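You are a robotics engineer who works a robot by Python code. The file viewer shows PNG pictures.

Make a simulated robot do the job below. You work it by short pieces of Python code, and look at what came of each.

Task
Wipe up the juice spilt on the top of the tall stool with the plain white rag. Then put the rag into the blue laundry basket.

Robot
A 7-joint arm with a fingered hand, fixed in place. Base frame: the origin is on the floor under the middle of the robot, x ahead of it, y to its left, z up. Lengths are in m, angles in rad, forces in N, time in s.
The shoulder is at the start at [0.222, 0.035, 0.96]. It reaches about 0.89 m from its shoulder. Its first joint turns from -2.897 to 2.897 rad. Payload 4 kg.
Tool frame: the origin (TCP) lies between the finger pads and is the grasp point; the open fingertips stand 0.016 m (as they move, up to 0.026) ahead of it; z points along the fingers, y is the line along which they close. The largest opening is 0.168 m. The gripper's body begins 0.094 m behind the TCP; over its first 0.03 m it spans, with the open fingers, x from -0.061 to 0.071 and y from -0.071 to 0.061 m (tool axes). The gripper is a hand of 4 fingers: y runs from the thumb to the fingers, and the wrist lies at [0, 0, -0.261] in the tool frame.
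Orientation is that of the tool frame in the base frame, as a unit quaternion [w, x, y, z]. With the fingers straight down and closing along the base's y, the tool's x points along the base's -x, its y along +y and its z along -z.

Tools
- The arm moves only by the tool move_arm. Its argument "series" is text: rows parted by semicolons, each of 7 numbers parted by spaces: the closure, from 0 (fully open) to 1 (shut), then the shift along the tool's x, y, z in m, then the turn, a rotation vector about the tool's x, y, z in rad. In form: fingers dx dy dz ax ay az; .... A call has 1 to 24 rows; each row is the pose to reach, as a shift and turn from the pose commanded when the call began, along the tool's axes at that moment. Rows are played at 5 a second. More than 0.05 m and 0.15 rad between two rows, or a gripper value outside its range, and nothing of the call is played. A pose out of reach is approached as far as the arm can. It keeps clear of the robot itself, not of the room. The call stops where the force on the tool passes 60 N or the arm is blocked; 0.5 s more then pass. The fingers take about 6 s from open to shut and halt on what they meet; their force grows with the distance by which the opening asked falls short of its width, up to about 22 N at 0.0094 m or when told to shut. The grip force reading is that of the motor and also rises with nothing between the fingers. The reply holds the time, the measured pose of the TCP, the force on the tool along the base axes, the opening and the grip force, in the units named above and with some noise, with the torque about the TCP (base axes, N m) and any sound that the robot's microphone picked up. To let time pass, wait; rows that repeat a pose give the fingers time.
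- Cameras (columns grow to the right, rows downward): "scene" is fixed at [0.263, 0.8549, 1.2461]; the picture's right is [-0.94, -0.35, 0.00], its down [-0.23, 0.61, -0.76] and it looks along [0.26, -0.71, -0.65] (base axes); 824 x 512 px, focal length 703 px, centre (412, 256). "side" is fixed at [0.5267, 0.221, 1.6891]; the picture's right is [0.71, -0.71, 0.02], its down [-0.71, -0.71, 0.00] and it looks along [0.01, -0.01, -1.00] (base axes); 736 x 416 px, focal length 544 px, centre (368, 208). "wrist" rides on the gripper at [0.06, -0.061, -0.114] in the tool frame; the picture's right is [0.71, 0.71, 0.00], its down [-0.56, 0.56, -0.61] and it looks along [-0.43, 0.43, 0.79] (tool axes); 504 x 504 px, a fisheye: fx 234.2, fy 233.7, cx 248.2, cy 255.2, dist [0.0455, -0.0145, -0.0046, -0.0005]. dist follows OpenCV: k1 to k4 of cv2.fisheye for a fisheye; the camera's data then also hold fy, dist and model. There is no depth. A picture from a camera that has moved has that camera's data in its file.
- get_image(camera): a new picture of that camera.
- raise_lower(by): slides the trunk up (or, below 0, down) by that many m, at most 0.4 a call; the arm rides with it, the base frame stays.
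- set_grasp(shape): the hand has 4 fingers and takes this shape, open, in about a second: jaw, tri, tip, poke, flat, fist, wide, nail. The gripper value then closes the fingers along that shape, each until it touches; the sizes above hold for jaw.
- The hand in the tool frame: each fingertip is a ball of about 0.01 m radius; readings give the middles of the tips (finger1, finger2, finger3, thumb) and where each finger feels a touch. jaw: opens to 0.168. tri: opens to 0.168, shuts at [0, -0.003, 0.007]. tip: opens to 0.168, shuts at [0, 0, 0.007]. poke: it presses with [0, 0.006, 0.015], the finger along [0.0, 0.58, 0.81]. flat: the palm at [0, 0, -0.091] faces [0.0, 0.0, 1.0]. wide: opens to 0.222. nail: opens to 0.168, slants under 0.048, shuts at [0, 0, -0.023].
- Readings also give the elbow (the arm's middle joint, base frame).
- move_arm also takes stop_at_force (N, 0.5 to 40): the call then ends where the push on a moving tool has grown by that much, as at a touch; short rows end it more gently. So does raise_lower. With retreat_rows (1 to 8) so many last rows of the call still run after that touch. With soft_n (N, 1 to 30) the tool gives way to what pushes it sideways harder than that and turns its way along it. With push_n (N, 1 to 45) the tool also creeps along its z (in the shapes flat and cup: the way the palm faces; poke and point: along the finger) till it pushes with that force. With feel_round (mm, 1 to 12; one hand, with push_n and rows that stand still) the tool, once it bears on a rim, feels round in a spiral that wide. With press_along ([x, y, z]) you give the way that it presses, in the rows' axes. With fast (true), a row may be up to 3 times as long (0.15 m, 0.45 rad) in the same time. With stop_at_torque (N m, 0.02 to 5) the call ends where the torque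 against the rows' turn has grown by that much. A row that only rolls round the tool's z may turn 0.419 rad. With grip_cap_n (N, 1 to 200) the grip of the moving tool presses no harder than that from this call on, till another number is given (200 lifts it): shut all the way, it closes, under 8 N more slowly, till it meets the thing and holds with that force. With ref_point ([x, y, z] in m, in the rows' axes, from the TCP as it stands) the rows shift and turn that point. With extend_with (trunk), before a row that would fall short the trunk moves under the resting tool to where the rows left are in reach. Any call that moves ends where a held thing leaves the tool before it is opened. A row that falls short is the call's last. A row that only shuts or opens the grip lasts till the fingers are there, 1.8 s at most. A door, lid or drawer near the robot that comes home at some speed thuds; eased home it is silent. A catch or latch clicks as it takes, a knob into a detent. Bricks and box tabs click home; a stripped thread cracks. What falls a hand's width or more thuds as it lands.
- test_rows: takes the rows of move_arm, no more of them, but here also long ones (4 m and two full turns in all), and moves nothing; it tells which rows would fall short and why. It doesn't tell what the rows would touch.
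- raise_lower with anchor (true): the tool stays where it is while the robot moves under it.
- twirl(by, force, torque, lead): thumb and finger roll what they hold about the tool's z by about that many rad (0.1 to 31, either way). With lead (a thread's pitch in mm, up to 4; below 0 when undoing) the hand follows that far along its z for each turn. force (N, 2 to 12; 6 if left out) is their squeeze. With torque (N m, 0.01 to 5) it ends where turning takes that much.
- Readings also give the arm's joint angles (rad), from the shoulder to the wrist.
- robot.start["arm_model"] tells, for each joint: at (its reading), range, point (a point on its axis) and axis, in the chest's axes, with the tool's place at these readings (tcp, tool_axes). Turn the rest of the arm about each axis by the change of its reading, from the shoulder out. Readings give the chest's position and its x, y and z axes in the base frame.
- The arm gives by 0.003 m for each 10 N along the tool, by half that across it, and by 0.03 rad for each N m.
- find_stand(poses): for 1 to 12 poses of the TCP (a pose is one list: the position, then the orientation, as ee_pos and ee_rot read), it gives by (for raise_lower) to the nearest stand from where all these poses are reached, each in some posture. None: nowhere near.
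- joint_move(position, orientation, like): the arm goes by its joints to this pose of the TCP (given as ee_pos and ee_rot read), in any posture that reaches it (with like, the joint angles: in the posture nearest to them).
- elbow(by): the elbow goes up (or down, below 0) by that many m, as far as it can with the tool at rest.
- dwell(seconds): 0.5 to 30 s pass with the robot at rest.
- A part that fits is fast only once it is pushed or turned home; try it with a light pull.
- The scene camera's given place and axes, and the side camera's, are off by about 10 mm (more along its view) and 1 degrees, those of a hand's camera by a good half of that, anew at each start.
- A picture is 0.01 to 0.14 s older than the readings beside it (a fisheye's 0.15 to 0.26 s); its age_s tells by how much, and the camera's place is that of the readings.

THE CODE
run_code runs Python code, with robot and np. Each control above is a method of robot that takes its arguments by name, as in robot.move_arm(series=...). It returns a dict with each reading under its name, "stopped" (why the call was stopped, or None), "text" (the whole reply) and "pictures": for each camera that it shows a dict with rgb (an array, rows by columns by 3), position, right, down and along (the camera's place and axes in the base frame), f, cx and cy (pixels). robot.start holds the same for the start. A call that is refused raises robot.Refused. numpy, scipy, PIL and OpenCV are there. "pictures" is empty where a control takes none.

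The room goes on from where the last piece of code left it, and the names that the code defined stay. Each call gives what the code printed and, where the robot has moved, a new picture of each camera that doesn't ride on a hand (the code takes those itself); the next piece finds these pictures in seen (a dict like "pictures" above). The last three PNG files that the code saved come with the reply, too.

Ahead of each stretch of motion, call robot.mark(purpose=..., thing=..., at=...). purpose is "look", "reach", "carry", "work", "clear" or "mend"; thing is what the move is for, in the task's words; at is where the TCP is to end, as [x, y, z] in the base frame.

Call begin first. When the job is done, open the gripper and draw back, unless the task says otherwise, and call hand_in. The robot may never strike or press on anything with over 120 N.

Request:
begin()

```text
The code runs in /workdir/runs/start0.
clock: 0.0
ee_pos: [0.4401, 0.2507, 0.9403]
ee_rot: [0.0, -0.001, 1.0, 0.0]
wrist_force: [0.3, 0.5, 0.8]
ft_torque: [0.05, -0.01, 0.01]
opening: 0.1682
grasp_force: 0.1
shape: jaw
fingertips: [[0.0929, -0.0002, 0.0065], [-0.0007, 0.0933, 0.0074], [-0.0936, 0.0005, 0.0068], [-0.0003, -0.0929, 0.0067]]
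joint angles: [-0.209, -0.571, -0.003, 2.053, 0.0, 1.093, -0.791]
elbow: [0.249, 0.0598, 1.3031]
trunk travel left (down, up): [-0.523, 0.067]
chest position: [0.0009, 0.0003, 1.0395]
chest axes: [[1.0, 0.0004, 0.0], [-0.0004, 1.0, -0.0001], [0.0, 0.0001, 1.0]]
at 0 s; pictures: scene, side
```

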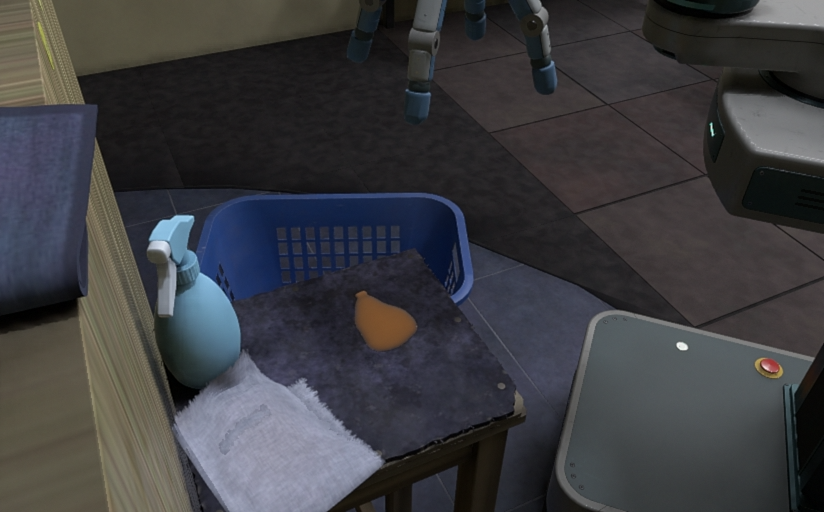

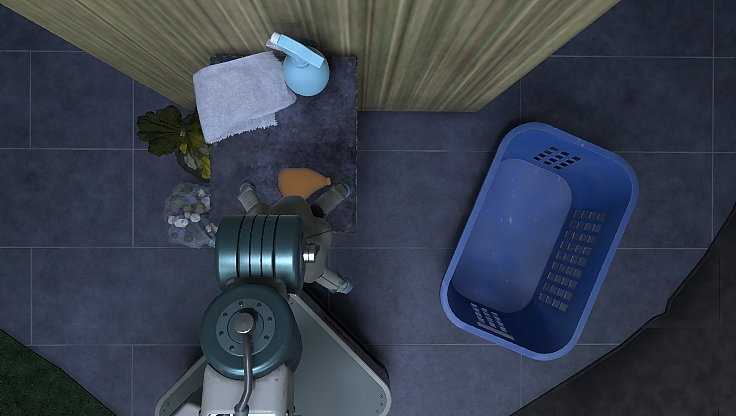

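```python
from PIL import Image
import cv2
s=robot.start
print({k:v for k,v in s.items() if k not in('pictures','text')})
for k,p in s['pictures'].items():
    print(k,{a:b for a,b in p.items() if a!='rgb'})
w=robot.get_image(camera='wrist')
print(w['text'])
pw=w['pictures']['wrist']
print({a:b for a,b in pw.items() if a!='rgb'})
def save(img,name,sc=2,box=None,gam=1.0):
    if box: img=img[box[1]:box[3],box[0]:box[2]]
    img=(255*(img/255.0)**gam).astype(np.uint8)
    Image.fromarray(cv2.resize(img,None,fx=sc,fy=sc,interpolation=cv2.INTER_CUBIC)).save(name)
save(pw['rgb'],'w.png',2,gam=0.8)
save(s['pictures']['scene']['rgb'],'sc.png',2,gam=0.8)
save(s['pictures']['side']['rgb'],'si.png',4,(120,0,400,300),gam=0.8)
```

```text
{'stopped': None, 'clock': 0.0, 'ee_pos': [0.4401, 0.2507, 0.9403], 'ee_rot': [0.0, -0.001, 1.0, 0.0], 'wrist_force': [0.3, 0.5, 0.8], 'ft_torque': [0.05, -0.01, 0.01], 'opening': 0.1682, 'grasp_force': 0.1, 'shape': 'jaw', 'fingertips': [[0.0929, -0.0002, 0.0065], [-0.0007, 0.0933, 0.0074], [-0.0936, 0.0005, 0.0068], [-0.0003, -0.0929, 0.0067]], 'joint angles': [-0.209, -0.571, -0.003, 2.053, 0.0, 1.093, -0.791], 'elbow': [0.249, 0.0598, 1.3031], 'trunk travel left (down, up)': [-0.523, 0.067], 'chest position': [0.0009, 0.0003, 1.0395], 'chest axes': [[1.0, 0.0004, 0.0], [-0.0004, 1.0, -0.0001], [0.0, 0.0001, 1.0]], 'arm_model': {'at': [-0.20996, -0.57002, -0.00279, 2.05216, -0.00017, 1.09223, -0.79116], 'range': [[-2.86234, 2.86234], [-2.35619, 2.35619], [-1.46608, 2.05949], [0.03491, 2.56563], [-1.46608, 1.46608], [-2.00713, 2.00713], [-3.00197, 3.00197]], 'point': [[0.06, -0.0001, -0.1597], [0.2223, 0.0345, -0.0797], [0.2223, 0.0345, 0.0001], [0.2474, 0.0592, 0.2625], [0.3926, 0.2029, 0.197], [0.4399, 0.2496, 0.1625], [0.4399, 0.2497, 0.0925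]], 'axis': [[0.0, 0.0001, -1.0], [0.0, 0.0001, -1.0], [-0.7032, 0.711, 0.0001], [-0.7032, 0.711, 0.0001], [-0.3274, -0.3237, -0.8877], [-0.7033, 0.7108, 0.0002], [0.0, 0.0002, -1.0]], 'slides': [False, False, False, False, False, False, False], 'tcp': [0.4399, 0.2497, -0.0983], 'tool_axes': [[-1.0, -0.0005, 0.0], [-0.0005, 1.0, 0.0002], [0.0, 0.0002, -1.0]]}}
scene {'position': array([0.263 , 0.8549, 1.2461]), 'right': array([-0.9372, -0.3489,  0.    ]), 'down': array([-0.228 ,  0.6123, -0.757 ]), 'along': array([ 0.2641, -0.7095, -0.6534]), 'f': 703.4, 'cx': 412.0, 'cy': 256.0, 'age_s': 0.065}
wrist {'position': array([0.38  , 0.1907, 1.0548]), 'right': array([-0.7076,  0.7066,  0.002 ]), 'down': array([0.5584, 0.5573, 0.6145]), 'along': array([ 0.4331,  0.436 , -0.7889]), 'f': 234.2, 'cx': 248.2, 'cy': 255.2, 'fy': 233.7, 'dist': array([ 0.0455, -0.0145, -0.0046, -0.0005]), 'model': 'fisheye', 'age_s': 0.204}
side {'position': array([0.5267, 0.221 , 1.6891]), 'right': array([ 0.7073, -0.7067,  0.0186]), 'down': array([-0.7069, -0.7074,  0.0026]), 'along': array([ 0.0113, -0.015 , -0.9998]), 'f': 544.3, 'cx': 368.0, 'cy': 208.0, 'age_s': 0.105}
taken
{'position': array([0.38  , 0.1907, 1.0548]), 'right': array([-0.7076,  0.7066,  0.002 ]), 'down': array([0.5584, 0.5573, 0.6145]), 'along': array([ 0.4331,  0.436 , -0.7889]), 'f': 234.2, 'cx': 248.2, 'cy': 255.2, 'fy': 233.7, 'dist': array([ 0.0455, -0.0145, -0.0046, -0.0005]), 'model': 'fisheye', 'age_s': 0.204}
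at 0 s; pictures: w.png, sc.png, si.png
```

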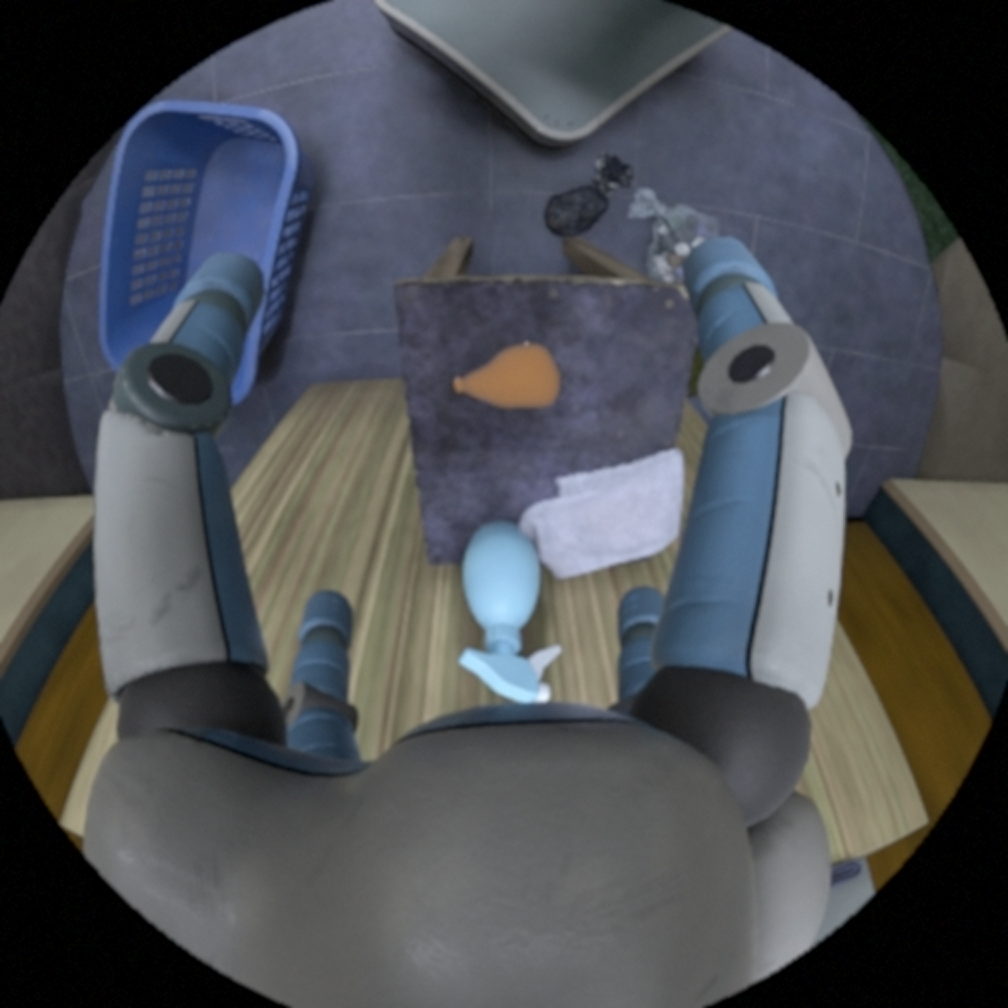

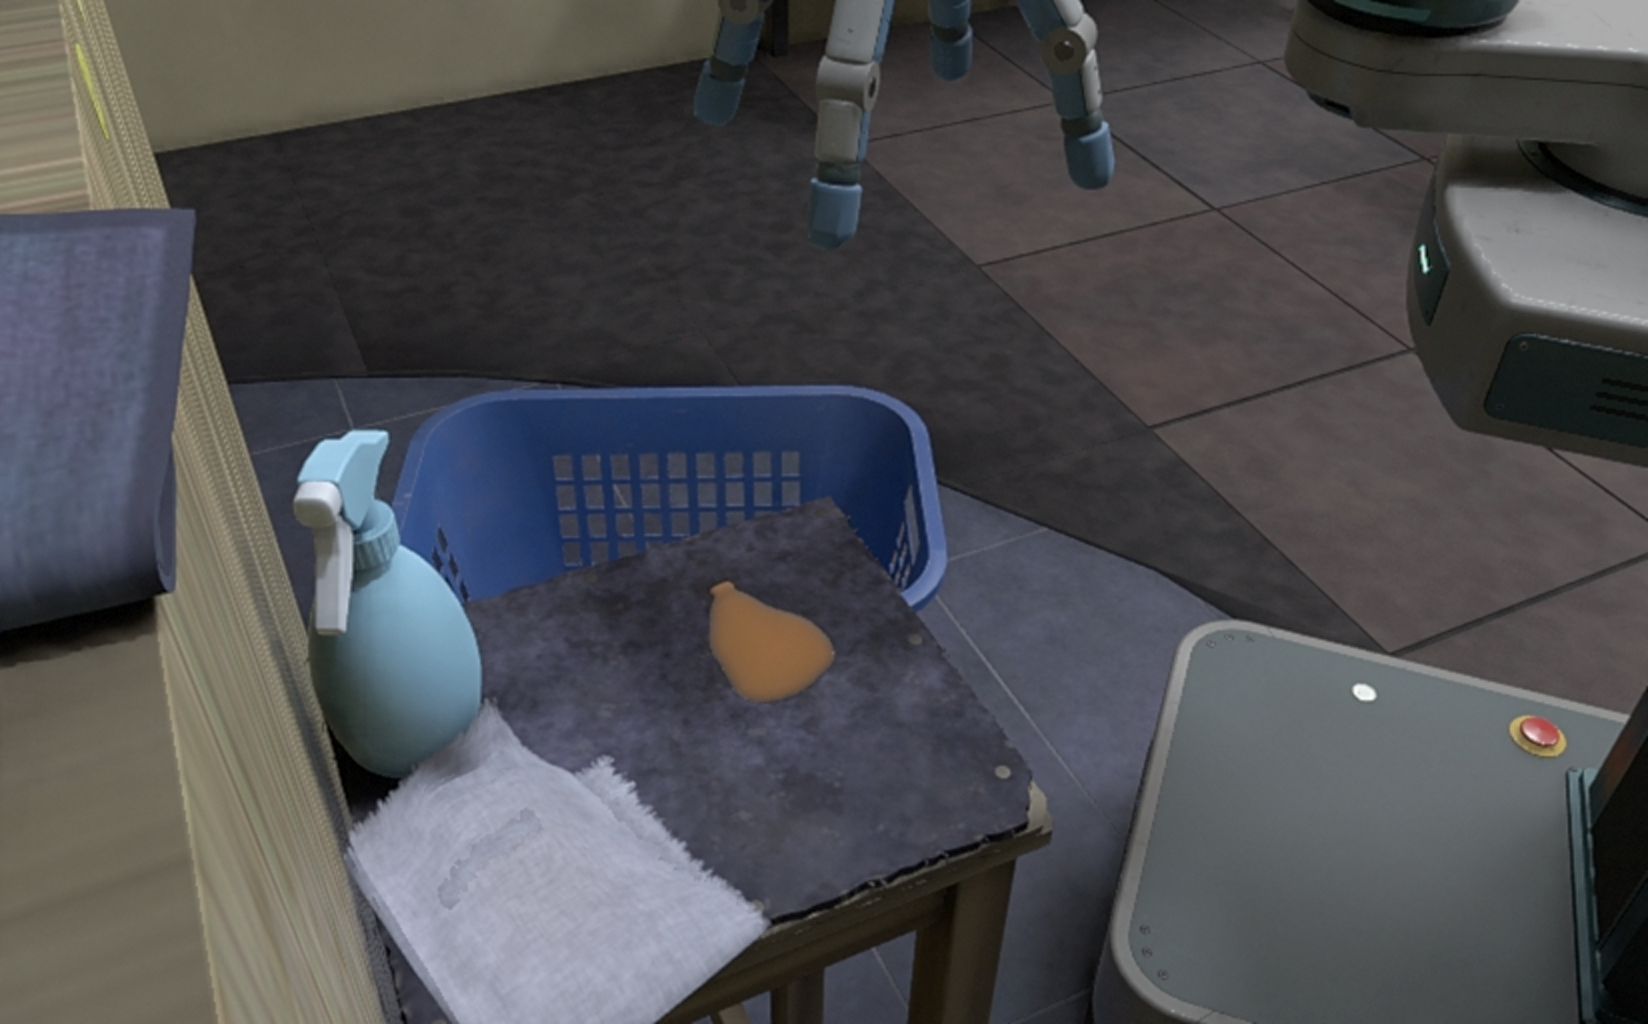

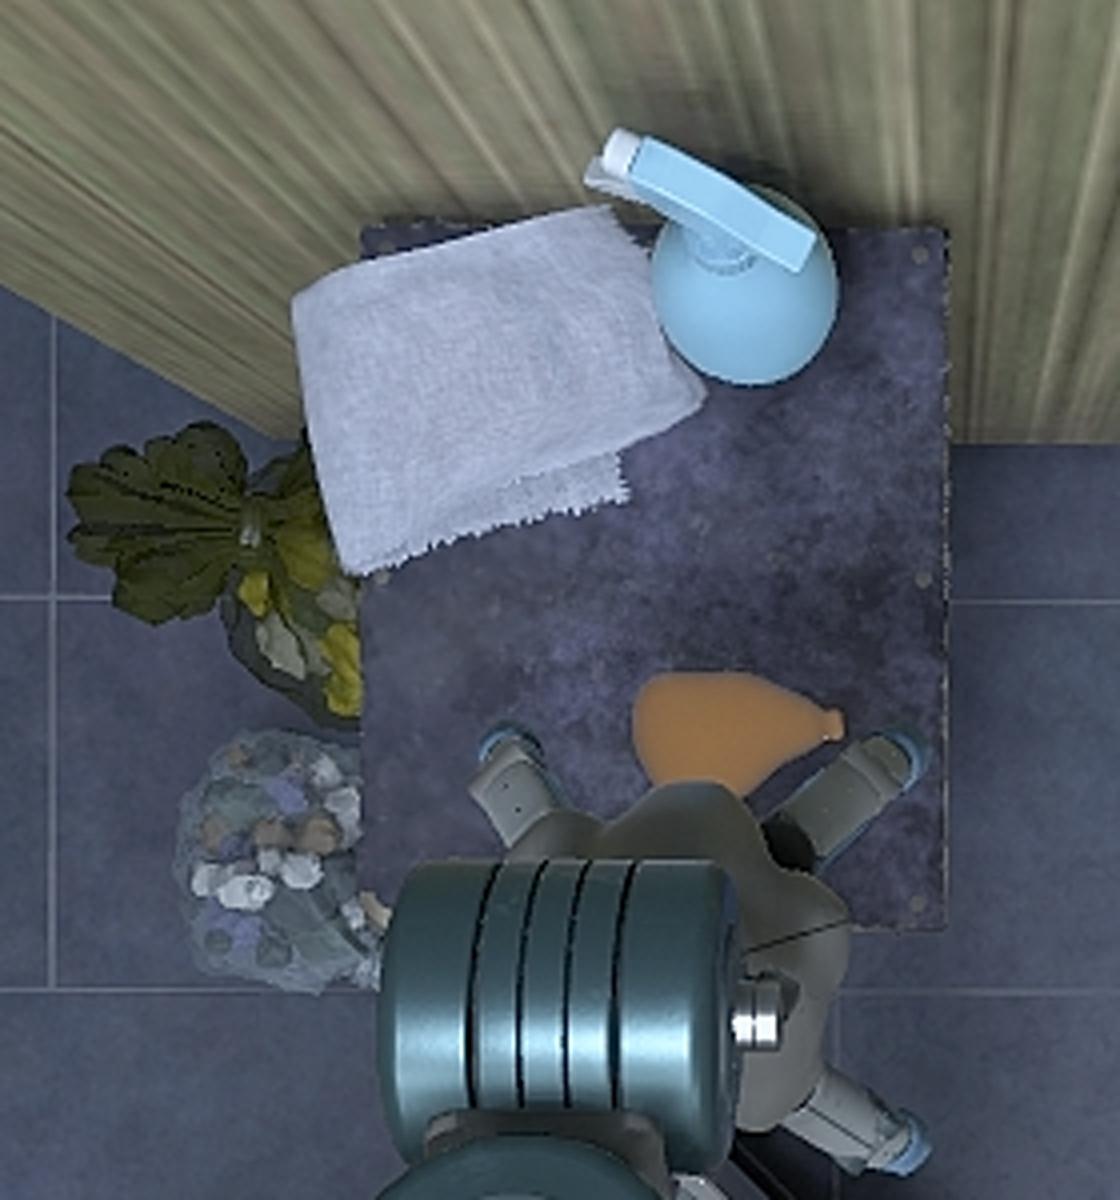

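```python
from scipy.spatial.transform import Rotation as Rot
from scipy.optimize import least_squares
def ray(c,u,v):
    if c.get('model')=='fisheye':
        K=np.array([[c['f'],0,c['cx']],[0,c['fy'],c['cy']],[0,0,1]])
        x,y=cv2.fisheye.undistortPoints(np.array([[[u,v]]],float),K,np.array(c['dist']))[0,0]
    else:
        x,y=(u-c['cx'])/c['f'],(v-c['cy'])/c['f']
    d=x*c['right']+y*c['down']+c['along']
    return np.array(c['position']),d/np.linalg.norm(d)
def proj(c,P):
    P=np.atleast_2d(P)-c['position']
    x,y,z=P@c['right'],P@c['down'],P@c['along']
    if c.get('model')=='fisheye':
        r=np.hypot(x,y);th=np.arctan2(r,z);k=c['dist']
        td=th*(1+k[0]*th**2+k[1]*th**4+k[2]*th**6+k[3]*th**8)
        return np.c_[c['cx']+c['f']*td*x/np.maximum(r,1e-9),c['cy']+c['fy']*td*y/np.maximum(r,1e-9)]
    return np.c_[c['cx']+c['f']*x/z,c['cy']+c['f']*y/z]
def tri(rs):
    A=sum(np.eye(3)-np.outer(d,d) for o,d in rs);b=sum((np.eye(3)-np.outer(d,d))@o for o,d in rs)
    P=np.linalg.solve(A,b)
    return P,[np.linalg.norm(np.cross(P-o,d)) for o,d in rs]
def onz(c,u,v,z):
    o,d=ray(c,u,v);return o+d*(z-o[2])/d[2]
C0={'scene':s['pictures']['scene'],'side':s['pictures']['side'],'wrist':pw}
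f2=lambda u,v:((u+.5)/2-.5,(v+.5)/2-.5)
f4=lambda u,v:(120+(u+.5)/4-.5,(v+.5)/4-.5)
obs={'A':dict(scene=f2(832,498),side=f4(947,930),wrist=f2(395,283)),
'jtip':dict(scene=f2(722,587),side=f4(838,724),wrist=f2(457,384)),
'C':dict(side=f4(947,228),wrist=f2(428,562)),
'r1':dict(scene=f2(768,922),side=f4(352,574),wrist=f2(682,449)),
'r2':dict(scene=f2(608,760),side=f4(628,497),wrist=f2(556,478)),
'r3':dict(scene=f2(490,702),side=f4(706,395),wrist=f2(520,517)),
'r4':dict(scene=f2(348,845),side=f4(605,207),wrist=f2(558,578)),
'r5':dict(side=f4(293,300),wrist=f2(678,540)),
'screwB':dict(scene=f2(1003,772),wrist=f2(668,303)),
'screwL':dict(scene=f2(759,906),side=f4(381,579)),
'nozzle':dict(scene=f2(314,503),side=f4(618,150),wrist=f2(546,693)),
}
np.set_printoptions(precision=4,suppress=True)
for k,o in obs.items():
    P,e=tri([ray(C0[c],*uv) for c,uv in o.items()]);print(k,P,np.array(e))
def Rof(r):
    q=r['ee_rot'];return Rot.from_quat([q[1],q[2],q[3],q[0]]).as_matrix()
tips=np.array(s['ee_pos'])+np.array(s['fingertips'])@Rof(s).T
print(tips)
for c in C0: print(c,proj(C0[c],tips))
```

```text
A [0.4958 0.1857 0.6458] [0.0104 0.0063 0.007 ]
jtip [0.5292 0.291  0.6461] [0.0104 0.0074 0.0077]
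C [0.7327 0.4261 0.6288] [0.0038 0.0038]
r1 [0.414  0.5025 0.6485] [0.0097 0.0067 0.0088]
r2 [0.534  0.4378 0.6455] [0.0092 0.0071 0.0076]
r3 [0.5945 0.4409 0.6658] [0.0164 0.0083 0.0135]
r4 [0.6228 0.5417 0.6607] [0.0097 0.0057 0.0063]
r5 [0.4832 0.6277 0.6251] [0.0023 0.0023]
screwB [0.3364 0.3625 0.6383] [0.0058 0.0058]
screwL [0.424  0.497  0.6567] [0.0057 0.0057]
nozzle [0.6241 0.4965 0.8427] [0.0116 0.004  0.0096]
[[0.3472 0.2503 0.9338]
 [0.4406 0.344  0.9329]
 [0.5337 0.2514 0.9335]
 [0.4406 0.1578 0.9336]]
scene [[553.7295  91.7838]
 [425.5097 122.8579]
 [368.8996  61.5364]
 [484.4308  38.3232]]
side [[251.0489 283.343 ]
 [251.0227 187.6781]
 [345.9572 187.5219]
 [346.1667 282.6683]]
wrist [[369.2913 144.8439]
 [325.1473 307.4659]
 [170.059  308.3959]
 [125.208  146.1168]]
at 0 s; pictures: none, as the robot has not moved
```

```python
known={0:dict(scene=f2(1090,165),wrist=f2(722,277)),
1:dict(scene=f2(832,222),side=f4(510,755),wrist=f2(643,610)),
2:dict(scene=f2(717,102),side=f4(895,760),wrist=f2(328,613)),
3:dict(scene=f2(951,60),side=f4(900,1140),wrist=f2(228,287))}
names=list(obs)
def adj(c,p):
    R=Rot.from_rotvec(p[3:]).as_matrix();d=dict(c)
    d['position']=c['position']+p[:3]
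    for a in('right','down','along'): d[a]=R@c[a]
    return d
cn=['scene','side','wrist']
def res(x):
    C={c:adj(C0[c],x[6*i:6*i+6]) for i,c in enumerate(cn)}
    r=[]
    for i,c in enumerate(cn):
        k=1 if c!='wrist' else .6
        r+=list(x[6*i:6*i+3]/(0.01*k))+list(x[6*i+3:6*i+6]/(0.0175*k))
    for j,n in enumerate(names):
        P=x[18+3*j:21+3*j]
        for c,uv in obs[n].items(): r+=list((proj(C[c],P)[0]-uv)/(1.0 if n not in('r3','r5','nozzle') else 2.5))
    for j,o in known.items():
        for c,uv in o.items(): r+=list((proj(C[c],tips[j])[0]-uv)/(1.5 if c!='wrist' else 3))
    zs=[x[18+3*names.index(n)+2] for n in('A','jtip','C','screwB','screwL')]
    r+=list((np.array(zs)-np.mean(zs))/0.001)
    return np.array(r)
x0=np.r_[np.zeros(18),np.concatenate([tri([ray(C0[c],*uv) for c,uv in obs[n].items()])[0] for n in names])]
sol=least_squares(res,x0,loss='soft_l1');x=sol.x
print(sol.cost,x[:18].reshape(3,6))
cov=np.linalg.inv(sol.jac.T@sol.jac);sd=np.sqrt(np.diag(cov))
for j,n in enumerate(names): print(n,x[18+3*j:21+3*j],sd[18+3*j:21+3*j])
CA={c:adj(C0[c],x[6*i:6*i+6]) for i,c in enumerate(cn)}
XC=x[:18].reshape(3,6).copy()
ZT=x[18+3*names.index('A')+2]
# stool frame: u = right in side picture, v = away from the robot
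U=np.array([1,-1,0])/2**.5;V=np.array([1,1,0])/2**.5
def W(u,v,z): return u*U+v*V+np.array([0,0,z])
def uv(P): return np.array([P@U,P@V,P[2]])
def ortho(c,img,z,name=None,u0=-.15,u1=.3,v0=.42,v1=.9,k=2000,gam=.8):
    us=np.arange(u0,u1,1/k);vs=np.arange(v1,v0,-1/k)
    uu,vv=np.meshgrid(us,vs)
    P=uu.reshape(-1,1)*U+vv.reshape(-1,1)*V+np.array([0,0,z])
    m=proj(c,P).astype(np.float32).reshape(len(vs),len(us),2)
    o=cv2.remap(img,m[...,0],m[...,1],cv2.INTER_CUBIC)
    o=(255*(o/255.)**gam).astype(np.uint8)
    if name:
        for a in np.arange(np.ceil(u0*20)/20,u1,.05):
            X=int((a-u0)*k);cv2.line(o,(X,0),(X,o.shape[0]),(0,200,0),1);cv2.putText(o,'%.2f'%a,(X+2,14),0,.5,(255,255,0),1)
        for a in np.arange(np.ceil(v0*20)/20,v1,.05):
            Y=int((v1-a)*k);cv2.line(o,(0,Y),(o.shape[1],Y),(0,200,0),1);cv2.putText(o,'%.2f'%a,(2,Y-2),0,.5,(255,255,0),1)
        Image.fromarray(o).save(name)
    return o
for c in cn: ortho(CA[c],C0[c]['rgb'],ZT,'o_%s.png'%c)
for j,n in enumerate(names): print(n,uv(x[18+3*j:21+3*j]))
```

```text
8.404303347604065 [[-0.003   0.0027 -0.0109 -0.0058  0.0094 -0.0065]
 [ 0.0048  0.0035 -0.0061 -0.0056  0.0018  0.0053]
 [-0.0023  0.0058 -0.0004  0.0037 -0.0023 -0.0064]]
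A [0.4925 0.1866 0.6384] [0.0023 0.0028 0.004 ]
jtip [0.5261 0.292  0.6389] [0.0024 0.0025 0.0039]
C [0.7291 0.4244 0.6386] [0.0041 0.0036 0.004 ]
r1 [0.411  0.5039 0.6456] [0.0024 0.003  0.0043]
r2 [0.53   0.4389 0.6416] [0.0026 0.0028 0.0042]
r3 [0.5924 0.4429 0.6661] [0.0042 0.0042 0.0063]
r4 [0.6188 0.5418 0.656 ] [0.0033 0.0033 0.0044]
r5 [0.483  0.6164 0.6425] [0.0048 0.0092 0.0152]
screwB [0.3294 0.3695 0.6385] [0.0023 0.0027 0.0039]
screwL [0.4201 0.4934 0.639 ] [0.0025 0.0029 0.004 ]
nozzle [0.6213 0.4965 0.8397] [0.0034 0.0033 0.0038]
A [0.2163 0.4802 0.6384]
jtip [0.1655 0.5785 0.6389]
C [0.2155 0.8156 0.6386]
r1 [-0.0657  0.6469  0.6456]
r2 [0.0644 0.6851 0.6416]
r3 [0.1057 0.732  0.6661]
r4 [0.0544 0.8206 0.656 ]
r5 [-0.0944  0.7774  0.6425]
screwB [-0.0284  0.4942  0.6385]
screwL [-0.0518  0.6459  0.639 ]
nozzle [0.0882 0.7904 0.8397]
at 0 s; pictures: o_scene.png, o_side.png, o_wrist.png
```

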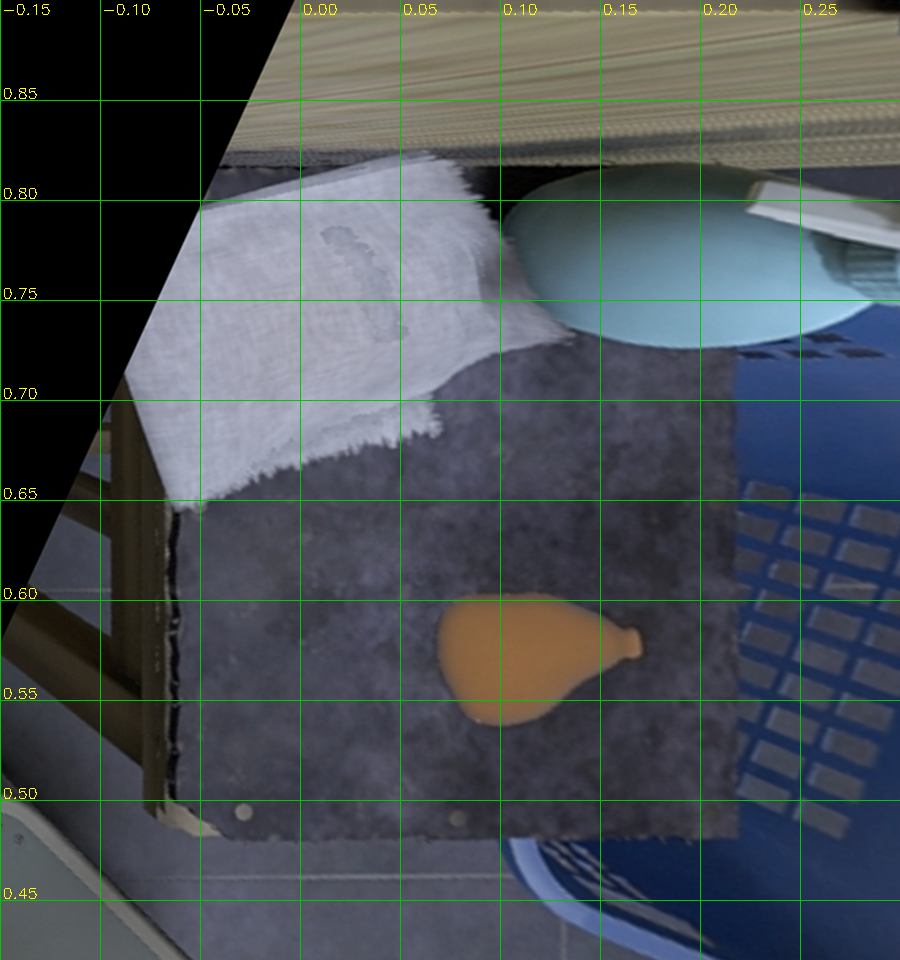

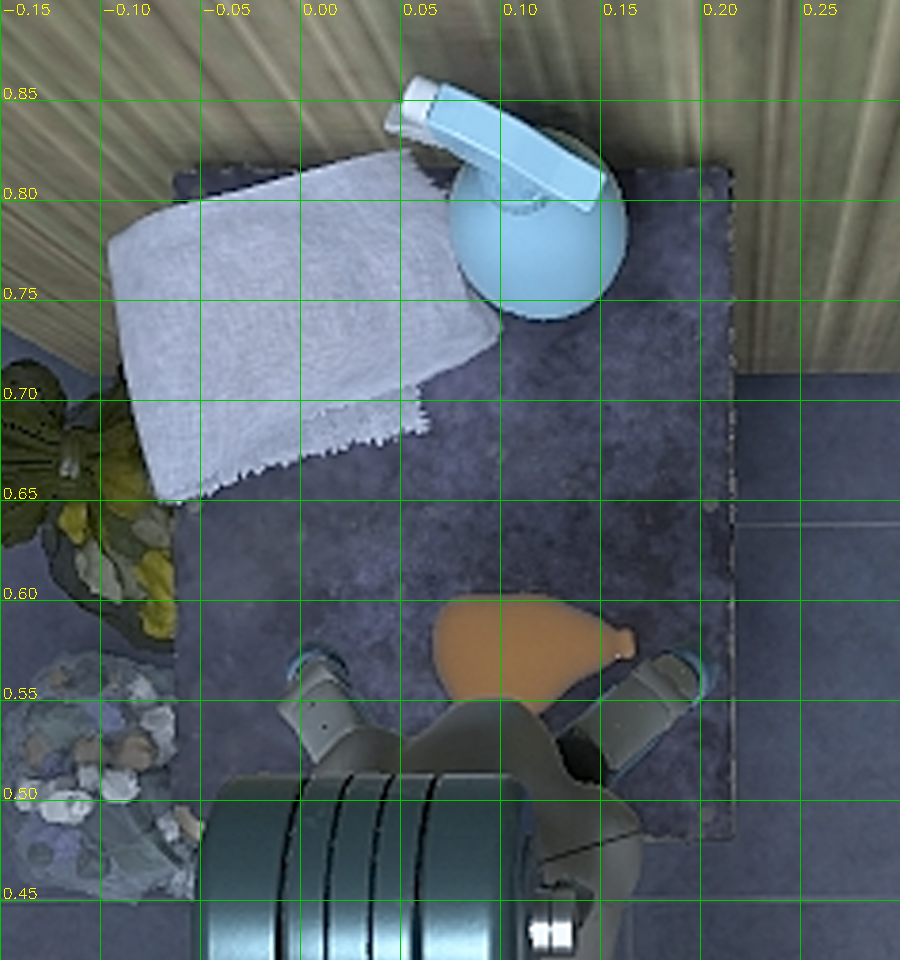

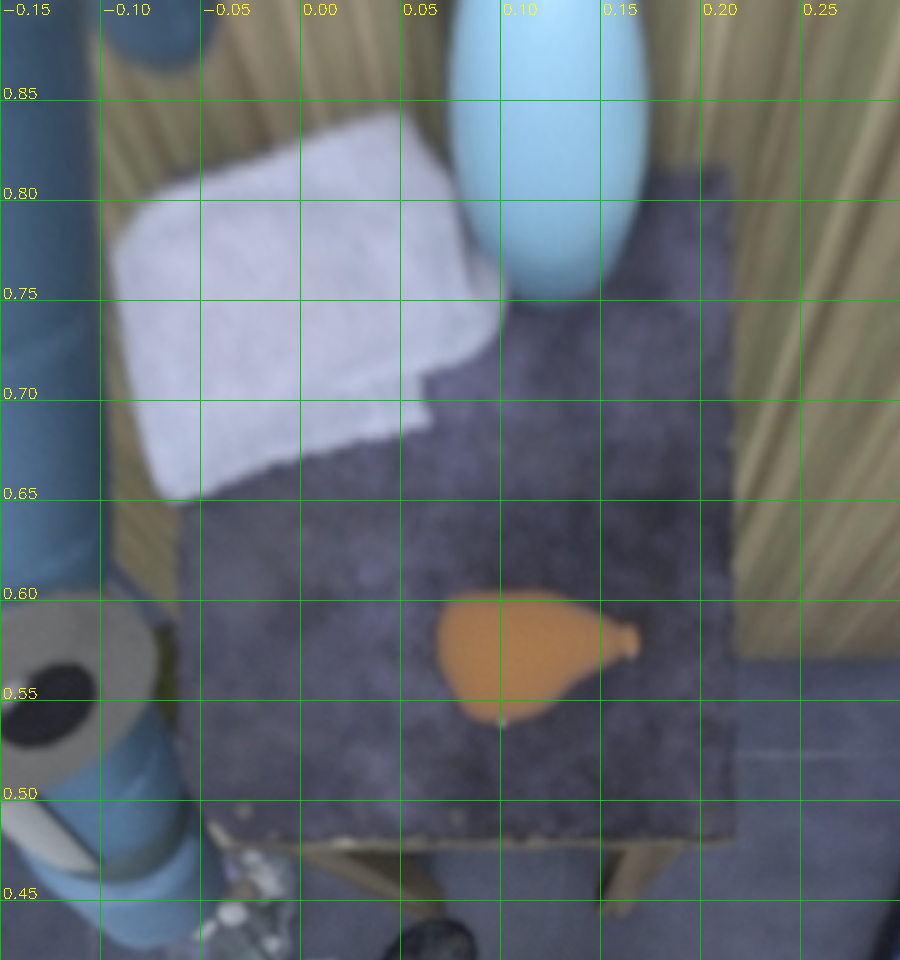

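```python
print('wall foot',uv(onz(CA['side'],478,111,0)),uv(onz(CA['side'],360,110.5,0)),uv(onz(CA['side'],191,110,0)))
print('wall foot wrist',uv(onz(CA['wrist'],*f2(310,384),0)),uv(onz(CA['wrist'],*f2(400,378),0)))
P,e=tri([ray(CA['side'],*f4(745,290)),ray(CA['scene'],*f2(397,665)),ray(CA['wrist'],*f2(501,575))]);print('bottle',uv(P),e)
P,e=tri([ray(CA['side'],*f4(592,175)),ray(CA['scene'],*f2(330,630)),ray(CA['wrist'],*f2(557,650))]);print('trigger',uv(P),e)
# basket rim: try heights, compare side outline projected in the others
rim=[(533,124),(570,137),(615,156),(633,174),(635,198),(610,255),(580,328),(565,351),(540,357),(500,342),(458,322),(443,302),(444,280),(470,220),(503,142),(515,129)]
sc=C0['scene']['rgb'].copy();wr=C0['wrist']['rgb'].copy()
sc=cv2.resize(sc,None,fx=2,fy=2);wr=cv2.resize(wr,None,fx=2,fy=2)
for z,col in((.2,(255,0,0)),(.25,(0,255,0)),(.3,(255,255,0))):
    Ps=np.array([onz(CA['side'],a,b,z) for a,b in rim])
    print(z,Ps.mean(0))
    for im,c in((sc,'scene'),(wr,'wrist')):
        for q in proj(CA[c],Ps): cv2.circle(im,(int(q[0]*2+.5),int(q[1]*2+.5)),3,col,-1)
Image.fromarray(sc[300:750,300:1100]).save('a.png');Image.fromarray(cv2.resize(wr[50:450,50:400],None,fx=2,fy=2)).save('b.png')
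save(C0['scene']['rgb'],'c.png',4,(140,320,400,512))
```

```text
wall foot [0.5926 0.8244 0.    ] [0.2266 0.8225 0.    ] [-0.2917  0.8192  0.    ]
wall foot wrist [0.5941 0.827  0.    ] [0.3608 0.8246 0.    ]
bottle [0.1244 0.7734 0.6977] [np.float64(0.002004921736404725), np.float64(0.0012114153485779811), np.float64(0.0016056325287233735)]
trigger [0.0696 0.7983 0.7827] [np.float64(0.0009096363645673512), np.float64(0.0011943829981965325), np.float64(0.0004821515481861231)]
0.2 [ 0.8196 -0.1949  0.2   ]
0.25 [ 0.8099 -0.1808  0.25  ]
0.3 [ 0.8002 -0.1667  0.3   ]
at 0 s; pictures: a.png, b.png, c.png
```

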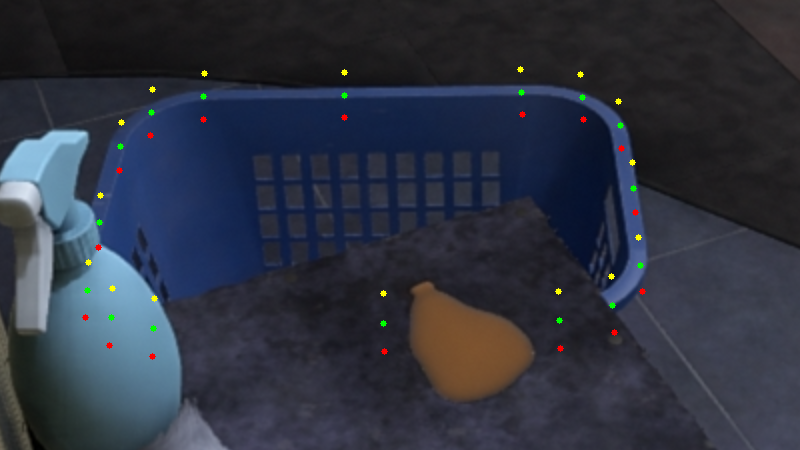

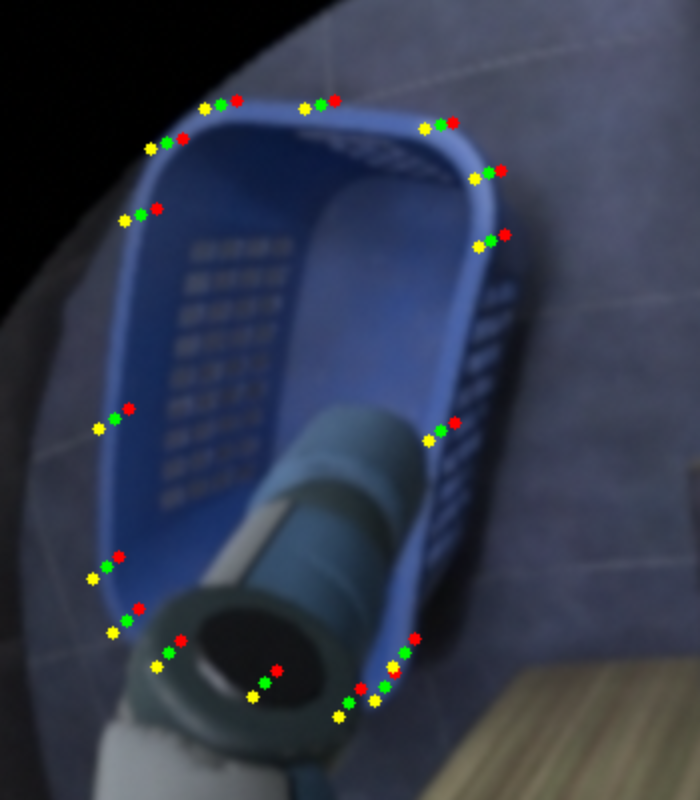

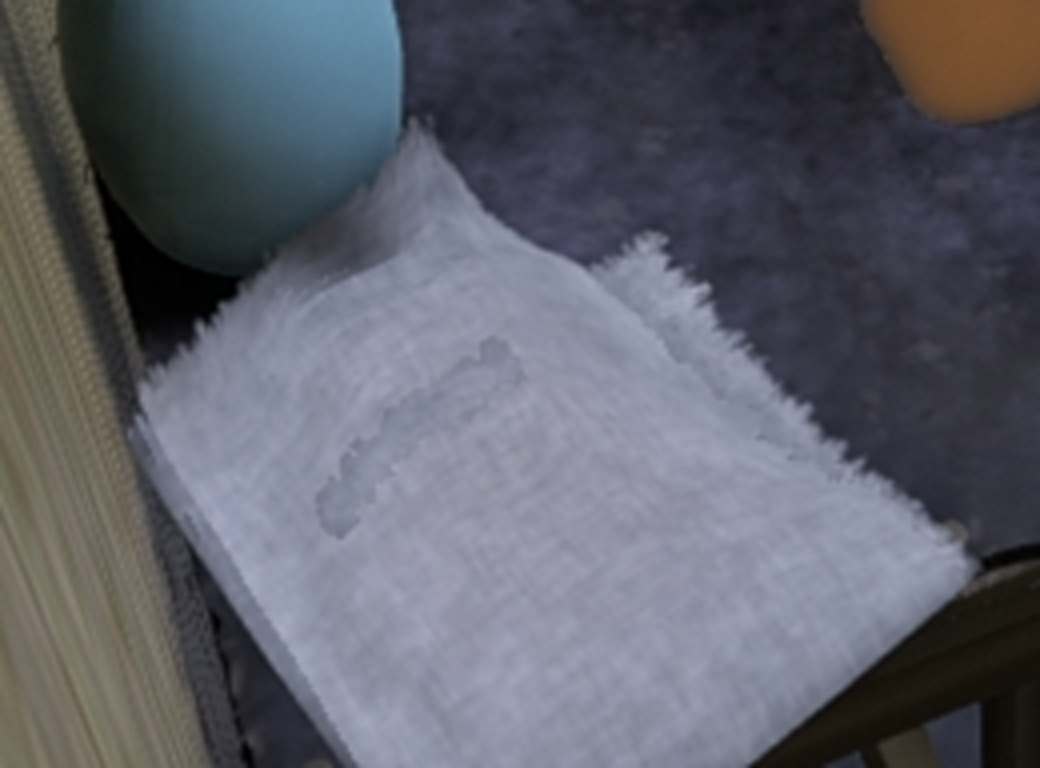

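```python
R0=np.diag([-1.,1,-1])
cmdP=np.array(s['ee_pos']);cmdR=Rof(s);last=s
def rows_of(Ps,gs,Rs=None):
    out=[]
    for i,P in enumerate(Ps):
        g=gs[i] if hasattr(gs,'__len__') else gs
        d=cmdR.T@(np.array(P)-cmdP)
        a=Rot.from_matrix(cmdR.T@(Rs[i] if Rs is not None else cmdR)).as_rotvec()
        out.append('%.3f '%g+' '.join('%.5f'%t for t in np.r_[d,a]))
    return '; '.join(out)
def show(r):
    print(r['text']);print('uv',uv(np.array(r['ee_pos'])))
def go(Ps,gs,Rs=None,**kw):
    global cmdP,cmdR,last
    r=robot.move_arm(series=rows_of(Ps,gs,Rs),**kw);last=r
    if r['stopped'] or 'push_n' in kw: cmdP=np.array(r['ee_pos'])
    else: cmdP=np.array(Ps[-1])
    if Rs is not None: cmdR=Rs[-1] if not r['stopped'] else Rof(r)
    show(r);return r
def bez(pts,n,ease=True):
    pts=np.array(pts);T=np.linspace(0,1,400)
    from math import comb
    m=len(pts)-1
    Cc=sum(comb(m,i)*((1-T)**(m-i)*T**i)[:,None]*pts[i] for i in range(m+1))
    L=np.r_[0,np.cumsum(np.linalg.norm(np.diff(Cc,axis=0),axis=1))]
    t=np.arange(1,n+1)/n
    if ease: t=.3*t+.7*(.5-.5*np.cos(np.pi*t))
    return np.c_[[np.interp(t*L[-1],L,Cc[:,k]) for k in range(3)]].T
G=(-0.006,0.730)
path=bez([cmdP,W(0,.60,.88),W(*G,.80),W(*G,.69)],18)
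print(robot.test_rows(series=rows_of(list(path)+[W(*G,.65)],.5))['text'])
q=[0,0,1,0]
print(robot.find_stand(poses=[list(W(*G,.65))+q,list(W(*G,.8))+q,list(W(.18,.57,.65))+q,list(W(.0,.54,.65))+q])['text'])
print(robot.find_stand(poses=[[.80,-.18,.2]+q])['text'])
```

```text
every row is in reach
fingertips at the last pose, as now bent (base frame): [[0.419, 0.519, 0.644], [0.512, 0.612, 0.644], [0.605, 0.52, 0.644], [0.512, 0.426, 0.644]]
by: 0.0
by: None
at 0 s; pictures: scene, side
```

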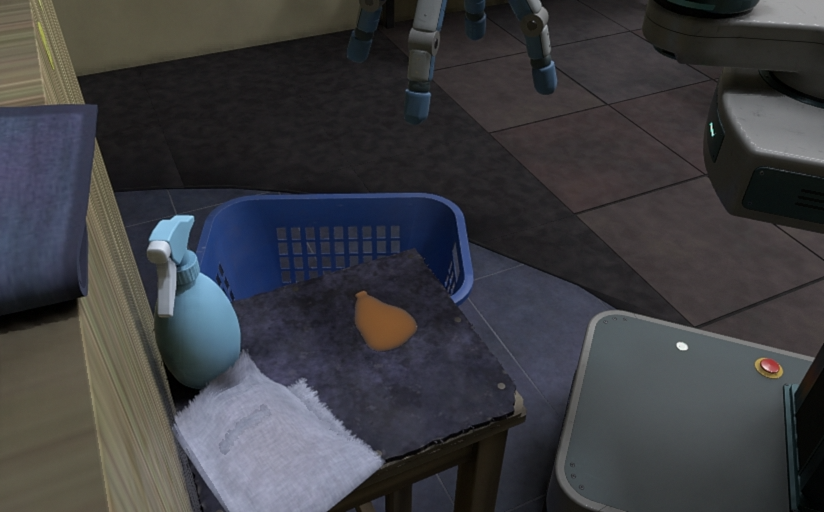

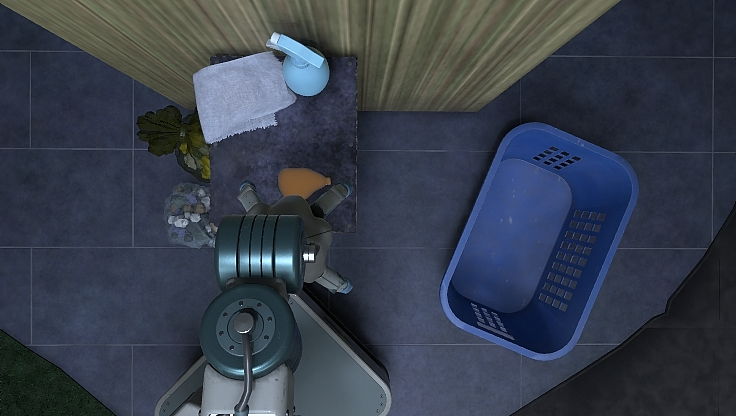

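```python
def quat(R):
    a=Rot.from_matrix(R).as_quat();return [a[3],a[0],a[1],a[2]]
def tilt(P,a):
    d=np.array([P[0]-.06,P[1],0]);d/=np.linalg.norm(d)
    ax=np.cross([0,0,-1],d)
    return Rot.from_rotvec(ax*a).as_matrix()@R0
for P in([.8,-.18,.2],[.76,-.19,.2],[.72,-.2,.2],[.76,-.19,.15],[.72,-.2,.15]):
    for a in(0,.2,.4):
        print(P,a,robot.find_stand(poses=[list(P)+quat(tilt(P,a))])['text'])
print(np.array([onz(CA['side'],a,b,.25) for a,b in rim]))
print(np.array([onz(CA['side'],a,b,.01) for a,b in [(510,158),(572,185),(520,315),(452,285)]]))
```

```text
[0.8, -0.18, 0.2] 0 by: None
[0.8, -0.18, 0.2] 0.2 by: -0.5
[0.8, -0.18, 0.2] 0.4 by: -0.5
[0.76, -0.19, 0.2] 0 by: None
[0.76, -0.19, 0.2] 0.2 by: -0.5
[0.76, -0.19, 0.2] 0.4 by: -0.4
[0.72, -0.2, 0.2] 0 by: -0.5
[0.72, -0.2, 0.2] 0.2 by: -0.4
[0.72, -0.2, 0.2] 0.4 by: -0.3
[0.76, -0.19, 0.15] 0 by: None
[0.76, -0.19, 0.15] 0.2 by: -0.5
[0.76, -0.19, 0.15] 0.4 by: -0.4
[0.72, -0.2, 0.15] 0 by: -0.5
[0.72, -0.2, 0.15] 0.2 by: -0.5
[0.72, -0.2, 0.15] 0.4 by: -0.4
[[ 1.0124  0.046   0.25  ]
 [ 1.0587 -0.0478  0.25  ]
 [ 1.1093 -0.1683  0.25  ]
 [ 1.1102 -0.2364  0.25  ]
 [ 1.0694 -0.2857  0.25  ]
 [ 0.9153 -0.3467  0.25  ]
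 [ 0.722  -0.4286  0.25  ]
 [ 0.6506 -0.4439  0.25  ]
 [ 0.592  -0.408   0.25  ]
 [ 0.5445 -0.304   0.25  ]
 [ 0.5026 -0.1872  0.25  ]
 [ 0.5116 -0.1213  0.25  ]
 [ 0.5544 -0.0817  0.25  ]
 [ 0.7149 -0.0173  0.25  ]
 [ 0.922   0.0681  0.25  ]
 [ 0.9689  0.0702  0.25  ]]
[[ 0.9683 -0.0086  0.01  ]
 [ 1.0473 -0.2037  0.01  ]
 [ 0.6495 -0.3768  0.01  ]
 [ 0.565  -0.1615  0.01  ]]
at 0 s; pictures: scene, side
```

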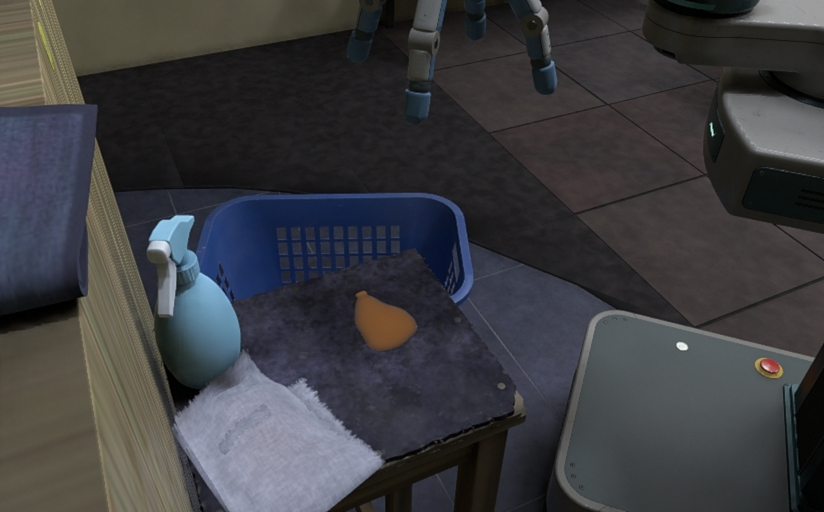

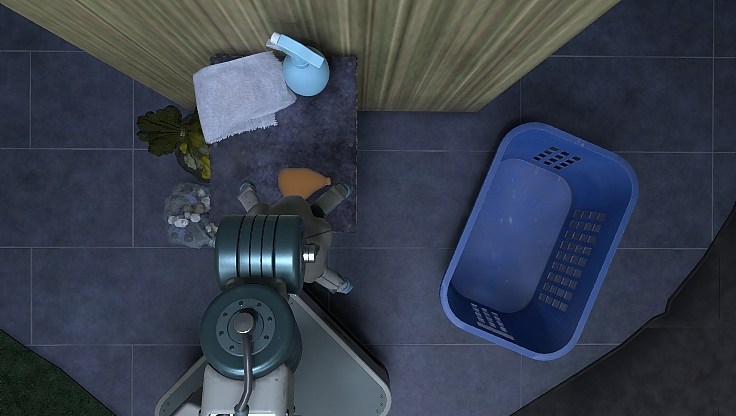

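```python
robot.mark(purpose='reach',thing='plain white rag',at=[float(t) for t in W(*G,.66)])
path=bez([cmdP,W(0,.60,.88),W(*G,.80),W(*G,.695)],19)
r=go(path,[min(.5,.5*(i+1)/14) for i in range(19)])
def wcam():
    p=robot.get_image(camera='wrist')['pictures']['wrist']
    return adj(p,XC[2])
wc=wcam();save(wc['rgb'],'w.png',2,gam=.85)
```

```text
clock: 4.3
ee_pos: [0.5124, 0.5182, 0.6952]
ee_rot: [0.0, -0.001, 1.0, 0.0]
wrist_force: [0.2, 0.4, -0.6]
ft_torque: [-0.02, -0.01, 0.01]
opening: 0.0829
grasp_force: 0.0
shape: jaw
fingertips: [[0.0522, 0.0003, 0.0074], [0.0001, 0.0508, 0.0069], [-0.0511, 0.0002, 0.007], [0.0006, -0.0509, 0.0072]]
joint angles: [-0.684, -0.223, 1.3, 0.817, 0.0, 1.025, -0.665]
elbow: [0.3508, 0.3122, 1.0723]
joints allow a turn about the tool's z of: [3.84, -2.269]
trunk travel left (down, up): [-0.523, 0.067]
chest position: [0.0009, 0.0004, 1.0395]
chest axes: [[1.0, 0.0, 0.0], [0.0, 1.0, -0.0002], [0.0, 0.0002, 1.0]]
uv [-0.0041  0.7287  0.6952]
at 4 s; pictures: scene, side, w.png
```

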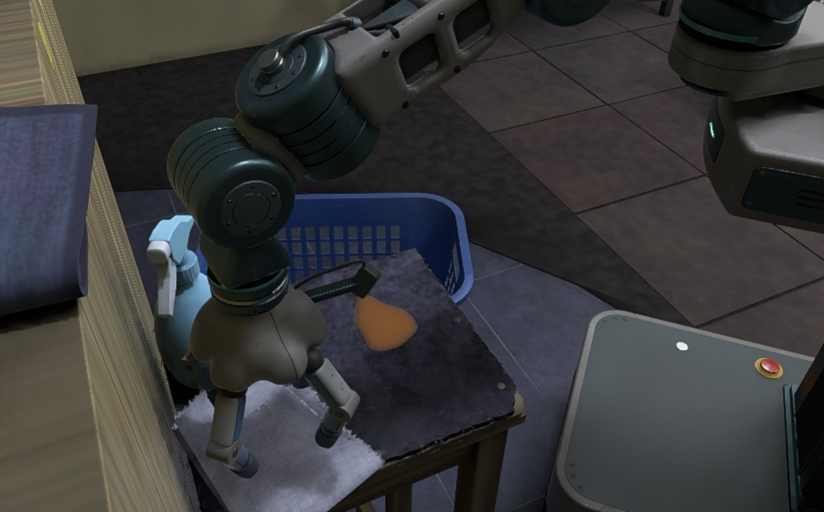

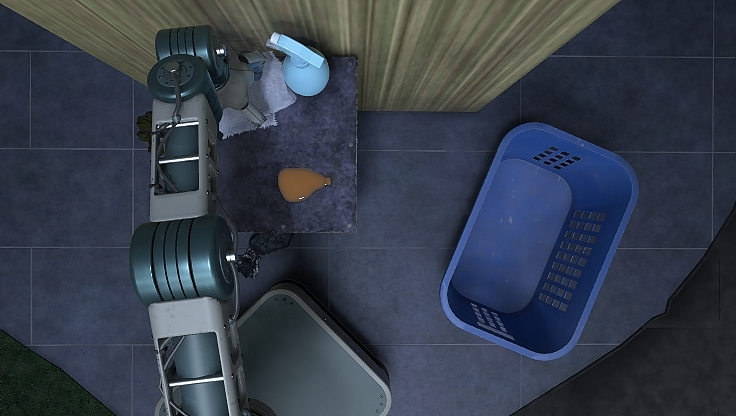

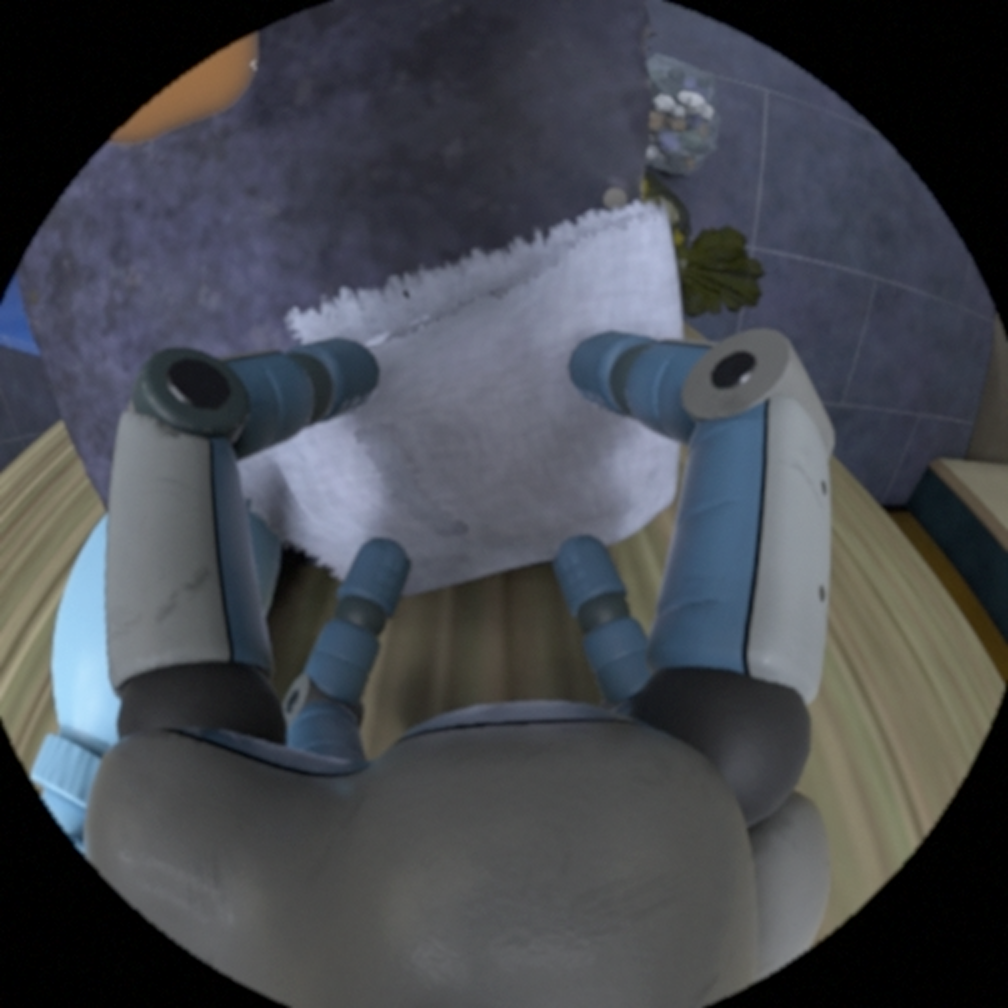

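```python
G=(-0.008,0.738)
robot.mark(purpose='reach',thing='plain white rag',at=[float(t) for t in W(*G,.658)])
r=go([W(-.007,.735,.688),W(*G,.680),W(*G,.674),W(*G,.669),W(*G,.665),W(*G,.662),W(*G,.659),W(*G,.656),W(*G,.653),W(*G,.650),W(*G,.647)],.5,stop_at_force=4)
wc=wcam();save(wc['rgb'],'w.png',2,gam=.85)
```

```text
clock: 6.4
ee_pos: [0.5165, 0.5277, 0.668]
ee_rot: [0.0, -0.001, 1.0, 0.0]
wrist_force: [0.3, -0.2, 2.0]
ft_torque: [-0.01, -0.01, -0.01]
opening: 0.0831
grasp_force: 0.1
shape: jaw
fingertips: [[0.0522, 0.0003, 0.0074], [0.0001, 0.0508, 0.0069], [-0.0511, 0.0002, 0.007], [0.0006, -0.0509, 0.0072]]
joint angles: [-0.735, -0.161, 1.443, 0.634, 0.0, 1.065, -0.677]
elbow: [0.3489, 0.3186, 1.0391]
joints allow a turn about the tool's z of: [3.665, -2.269]
trunk travel left (down, up): [-0.523, 0.067]
chest position: [0.0007, 0.0002, 1.0394]
chest axes: [[1.0, 0.0, 0.0002], [0.0, 1.0, 0.0], [-0.0002, 0.0, 1.0]]
stopped in row 6: the force on the tool changed by as much as was asked; the commanded pose now lies on the row's line, as far along as the tool got
uv [-0.0079  0.7384  0.668 ]
at 6 s; pictures: scene, side, w.png
```

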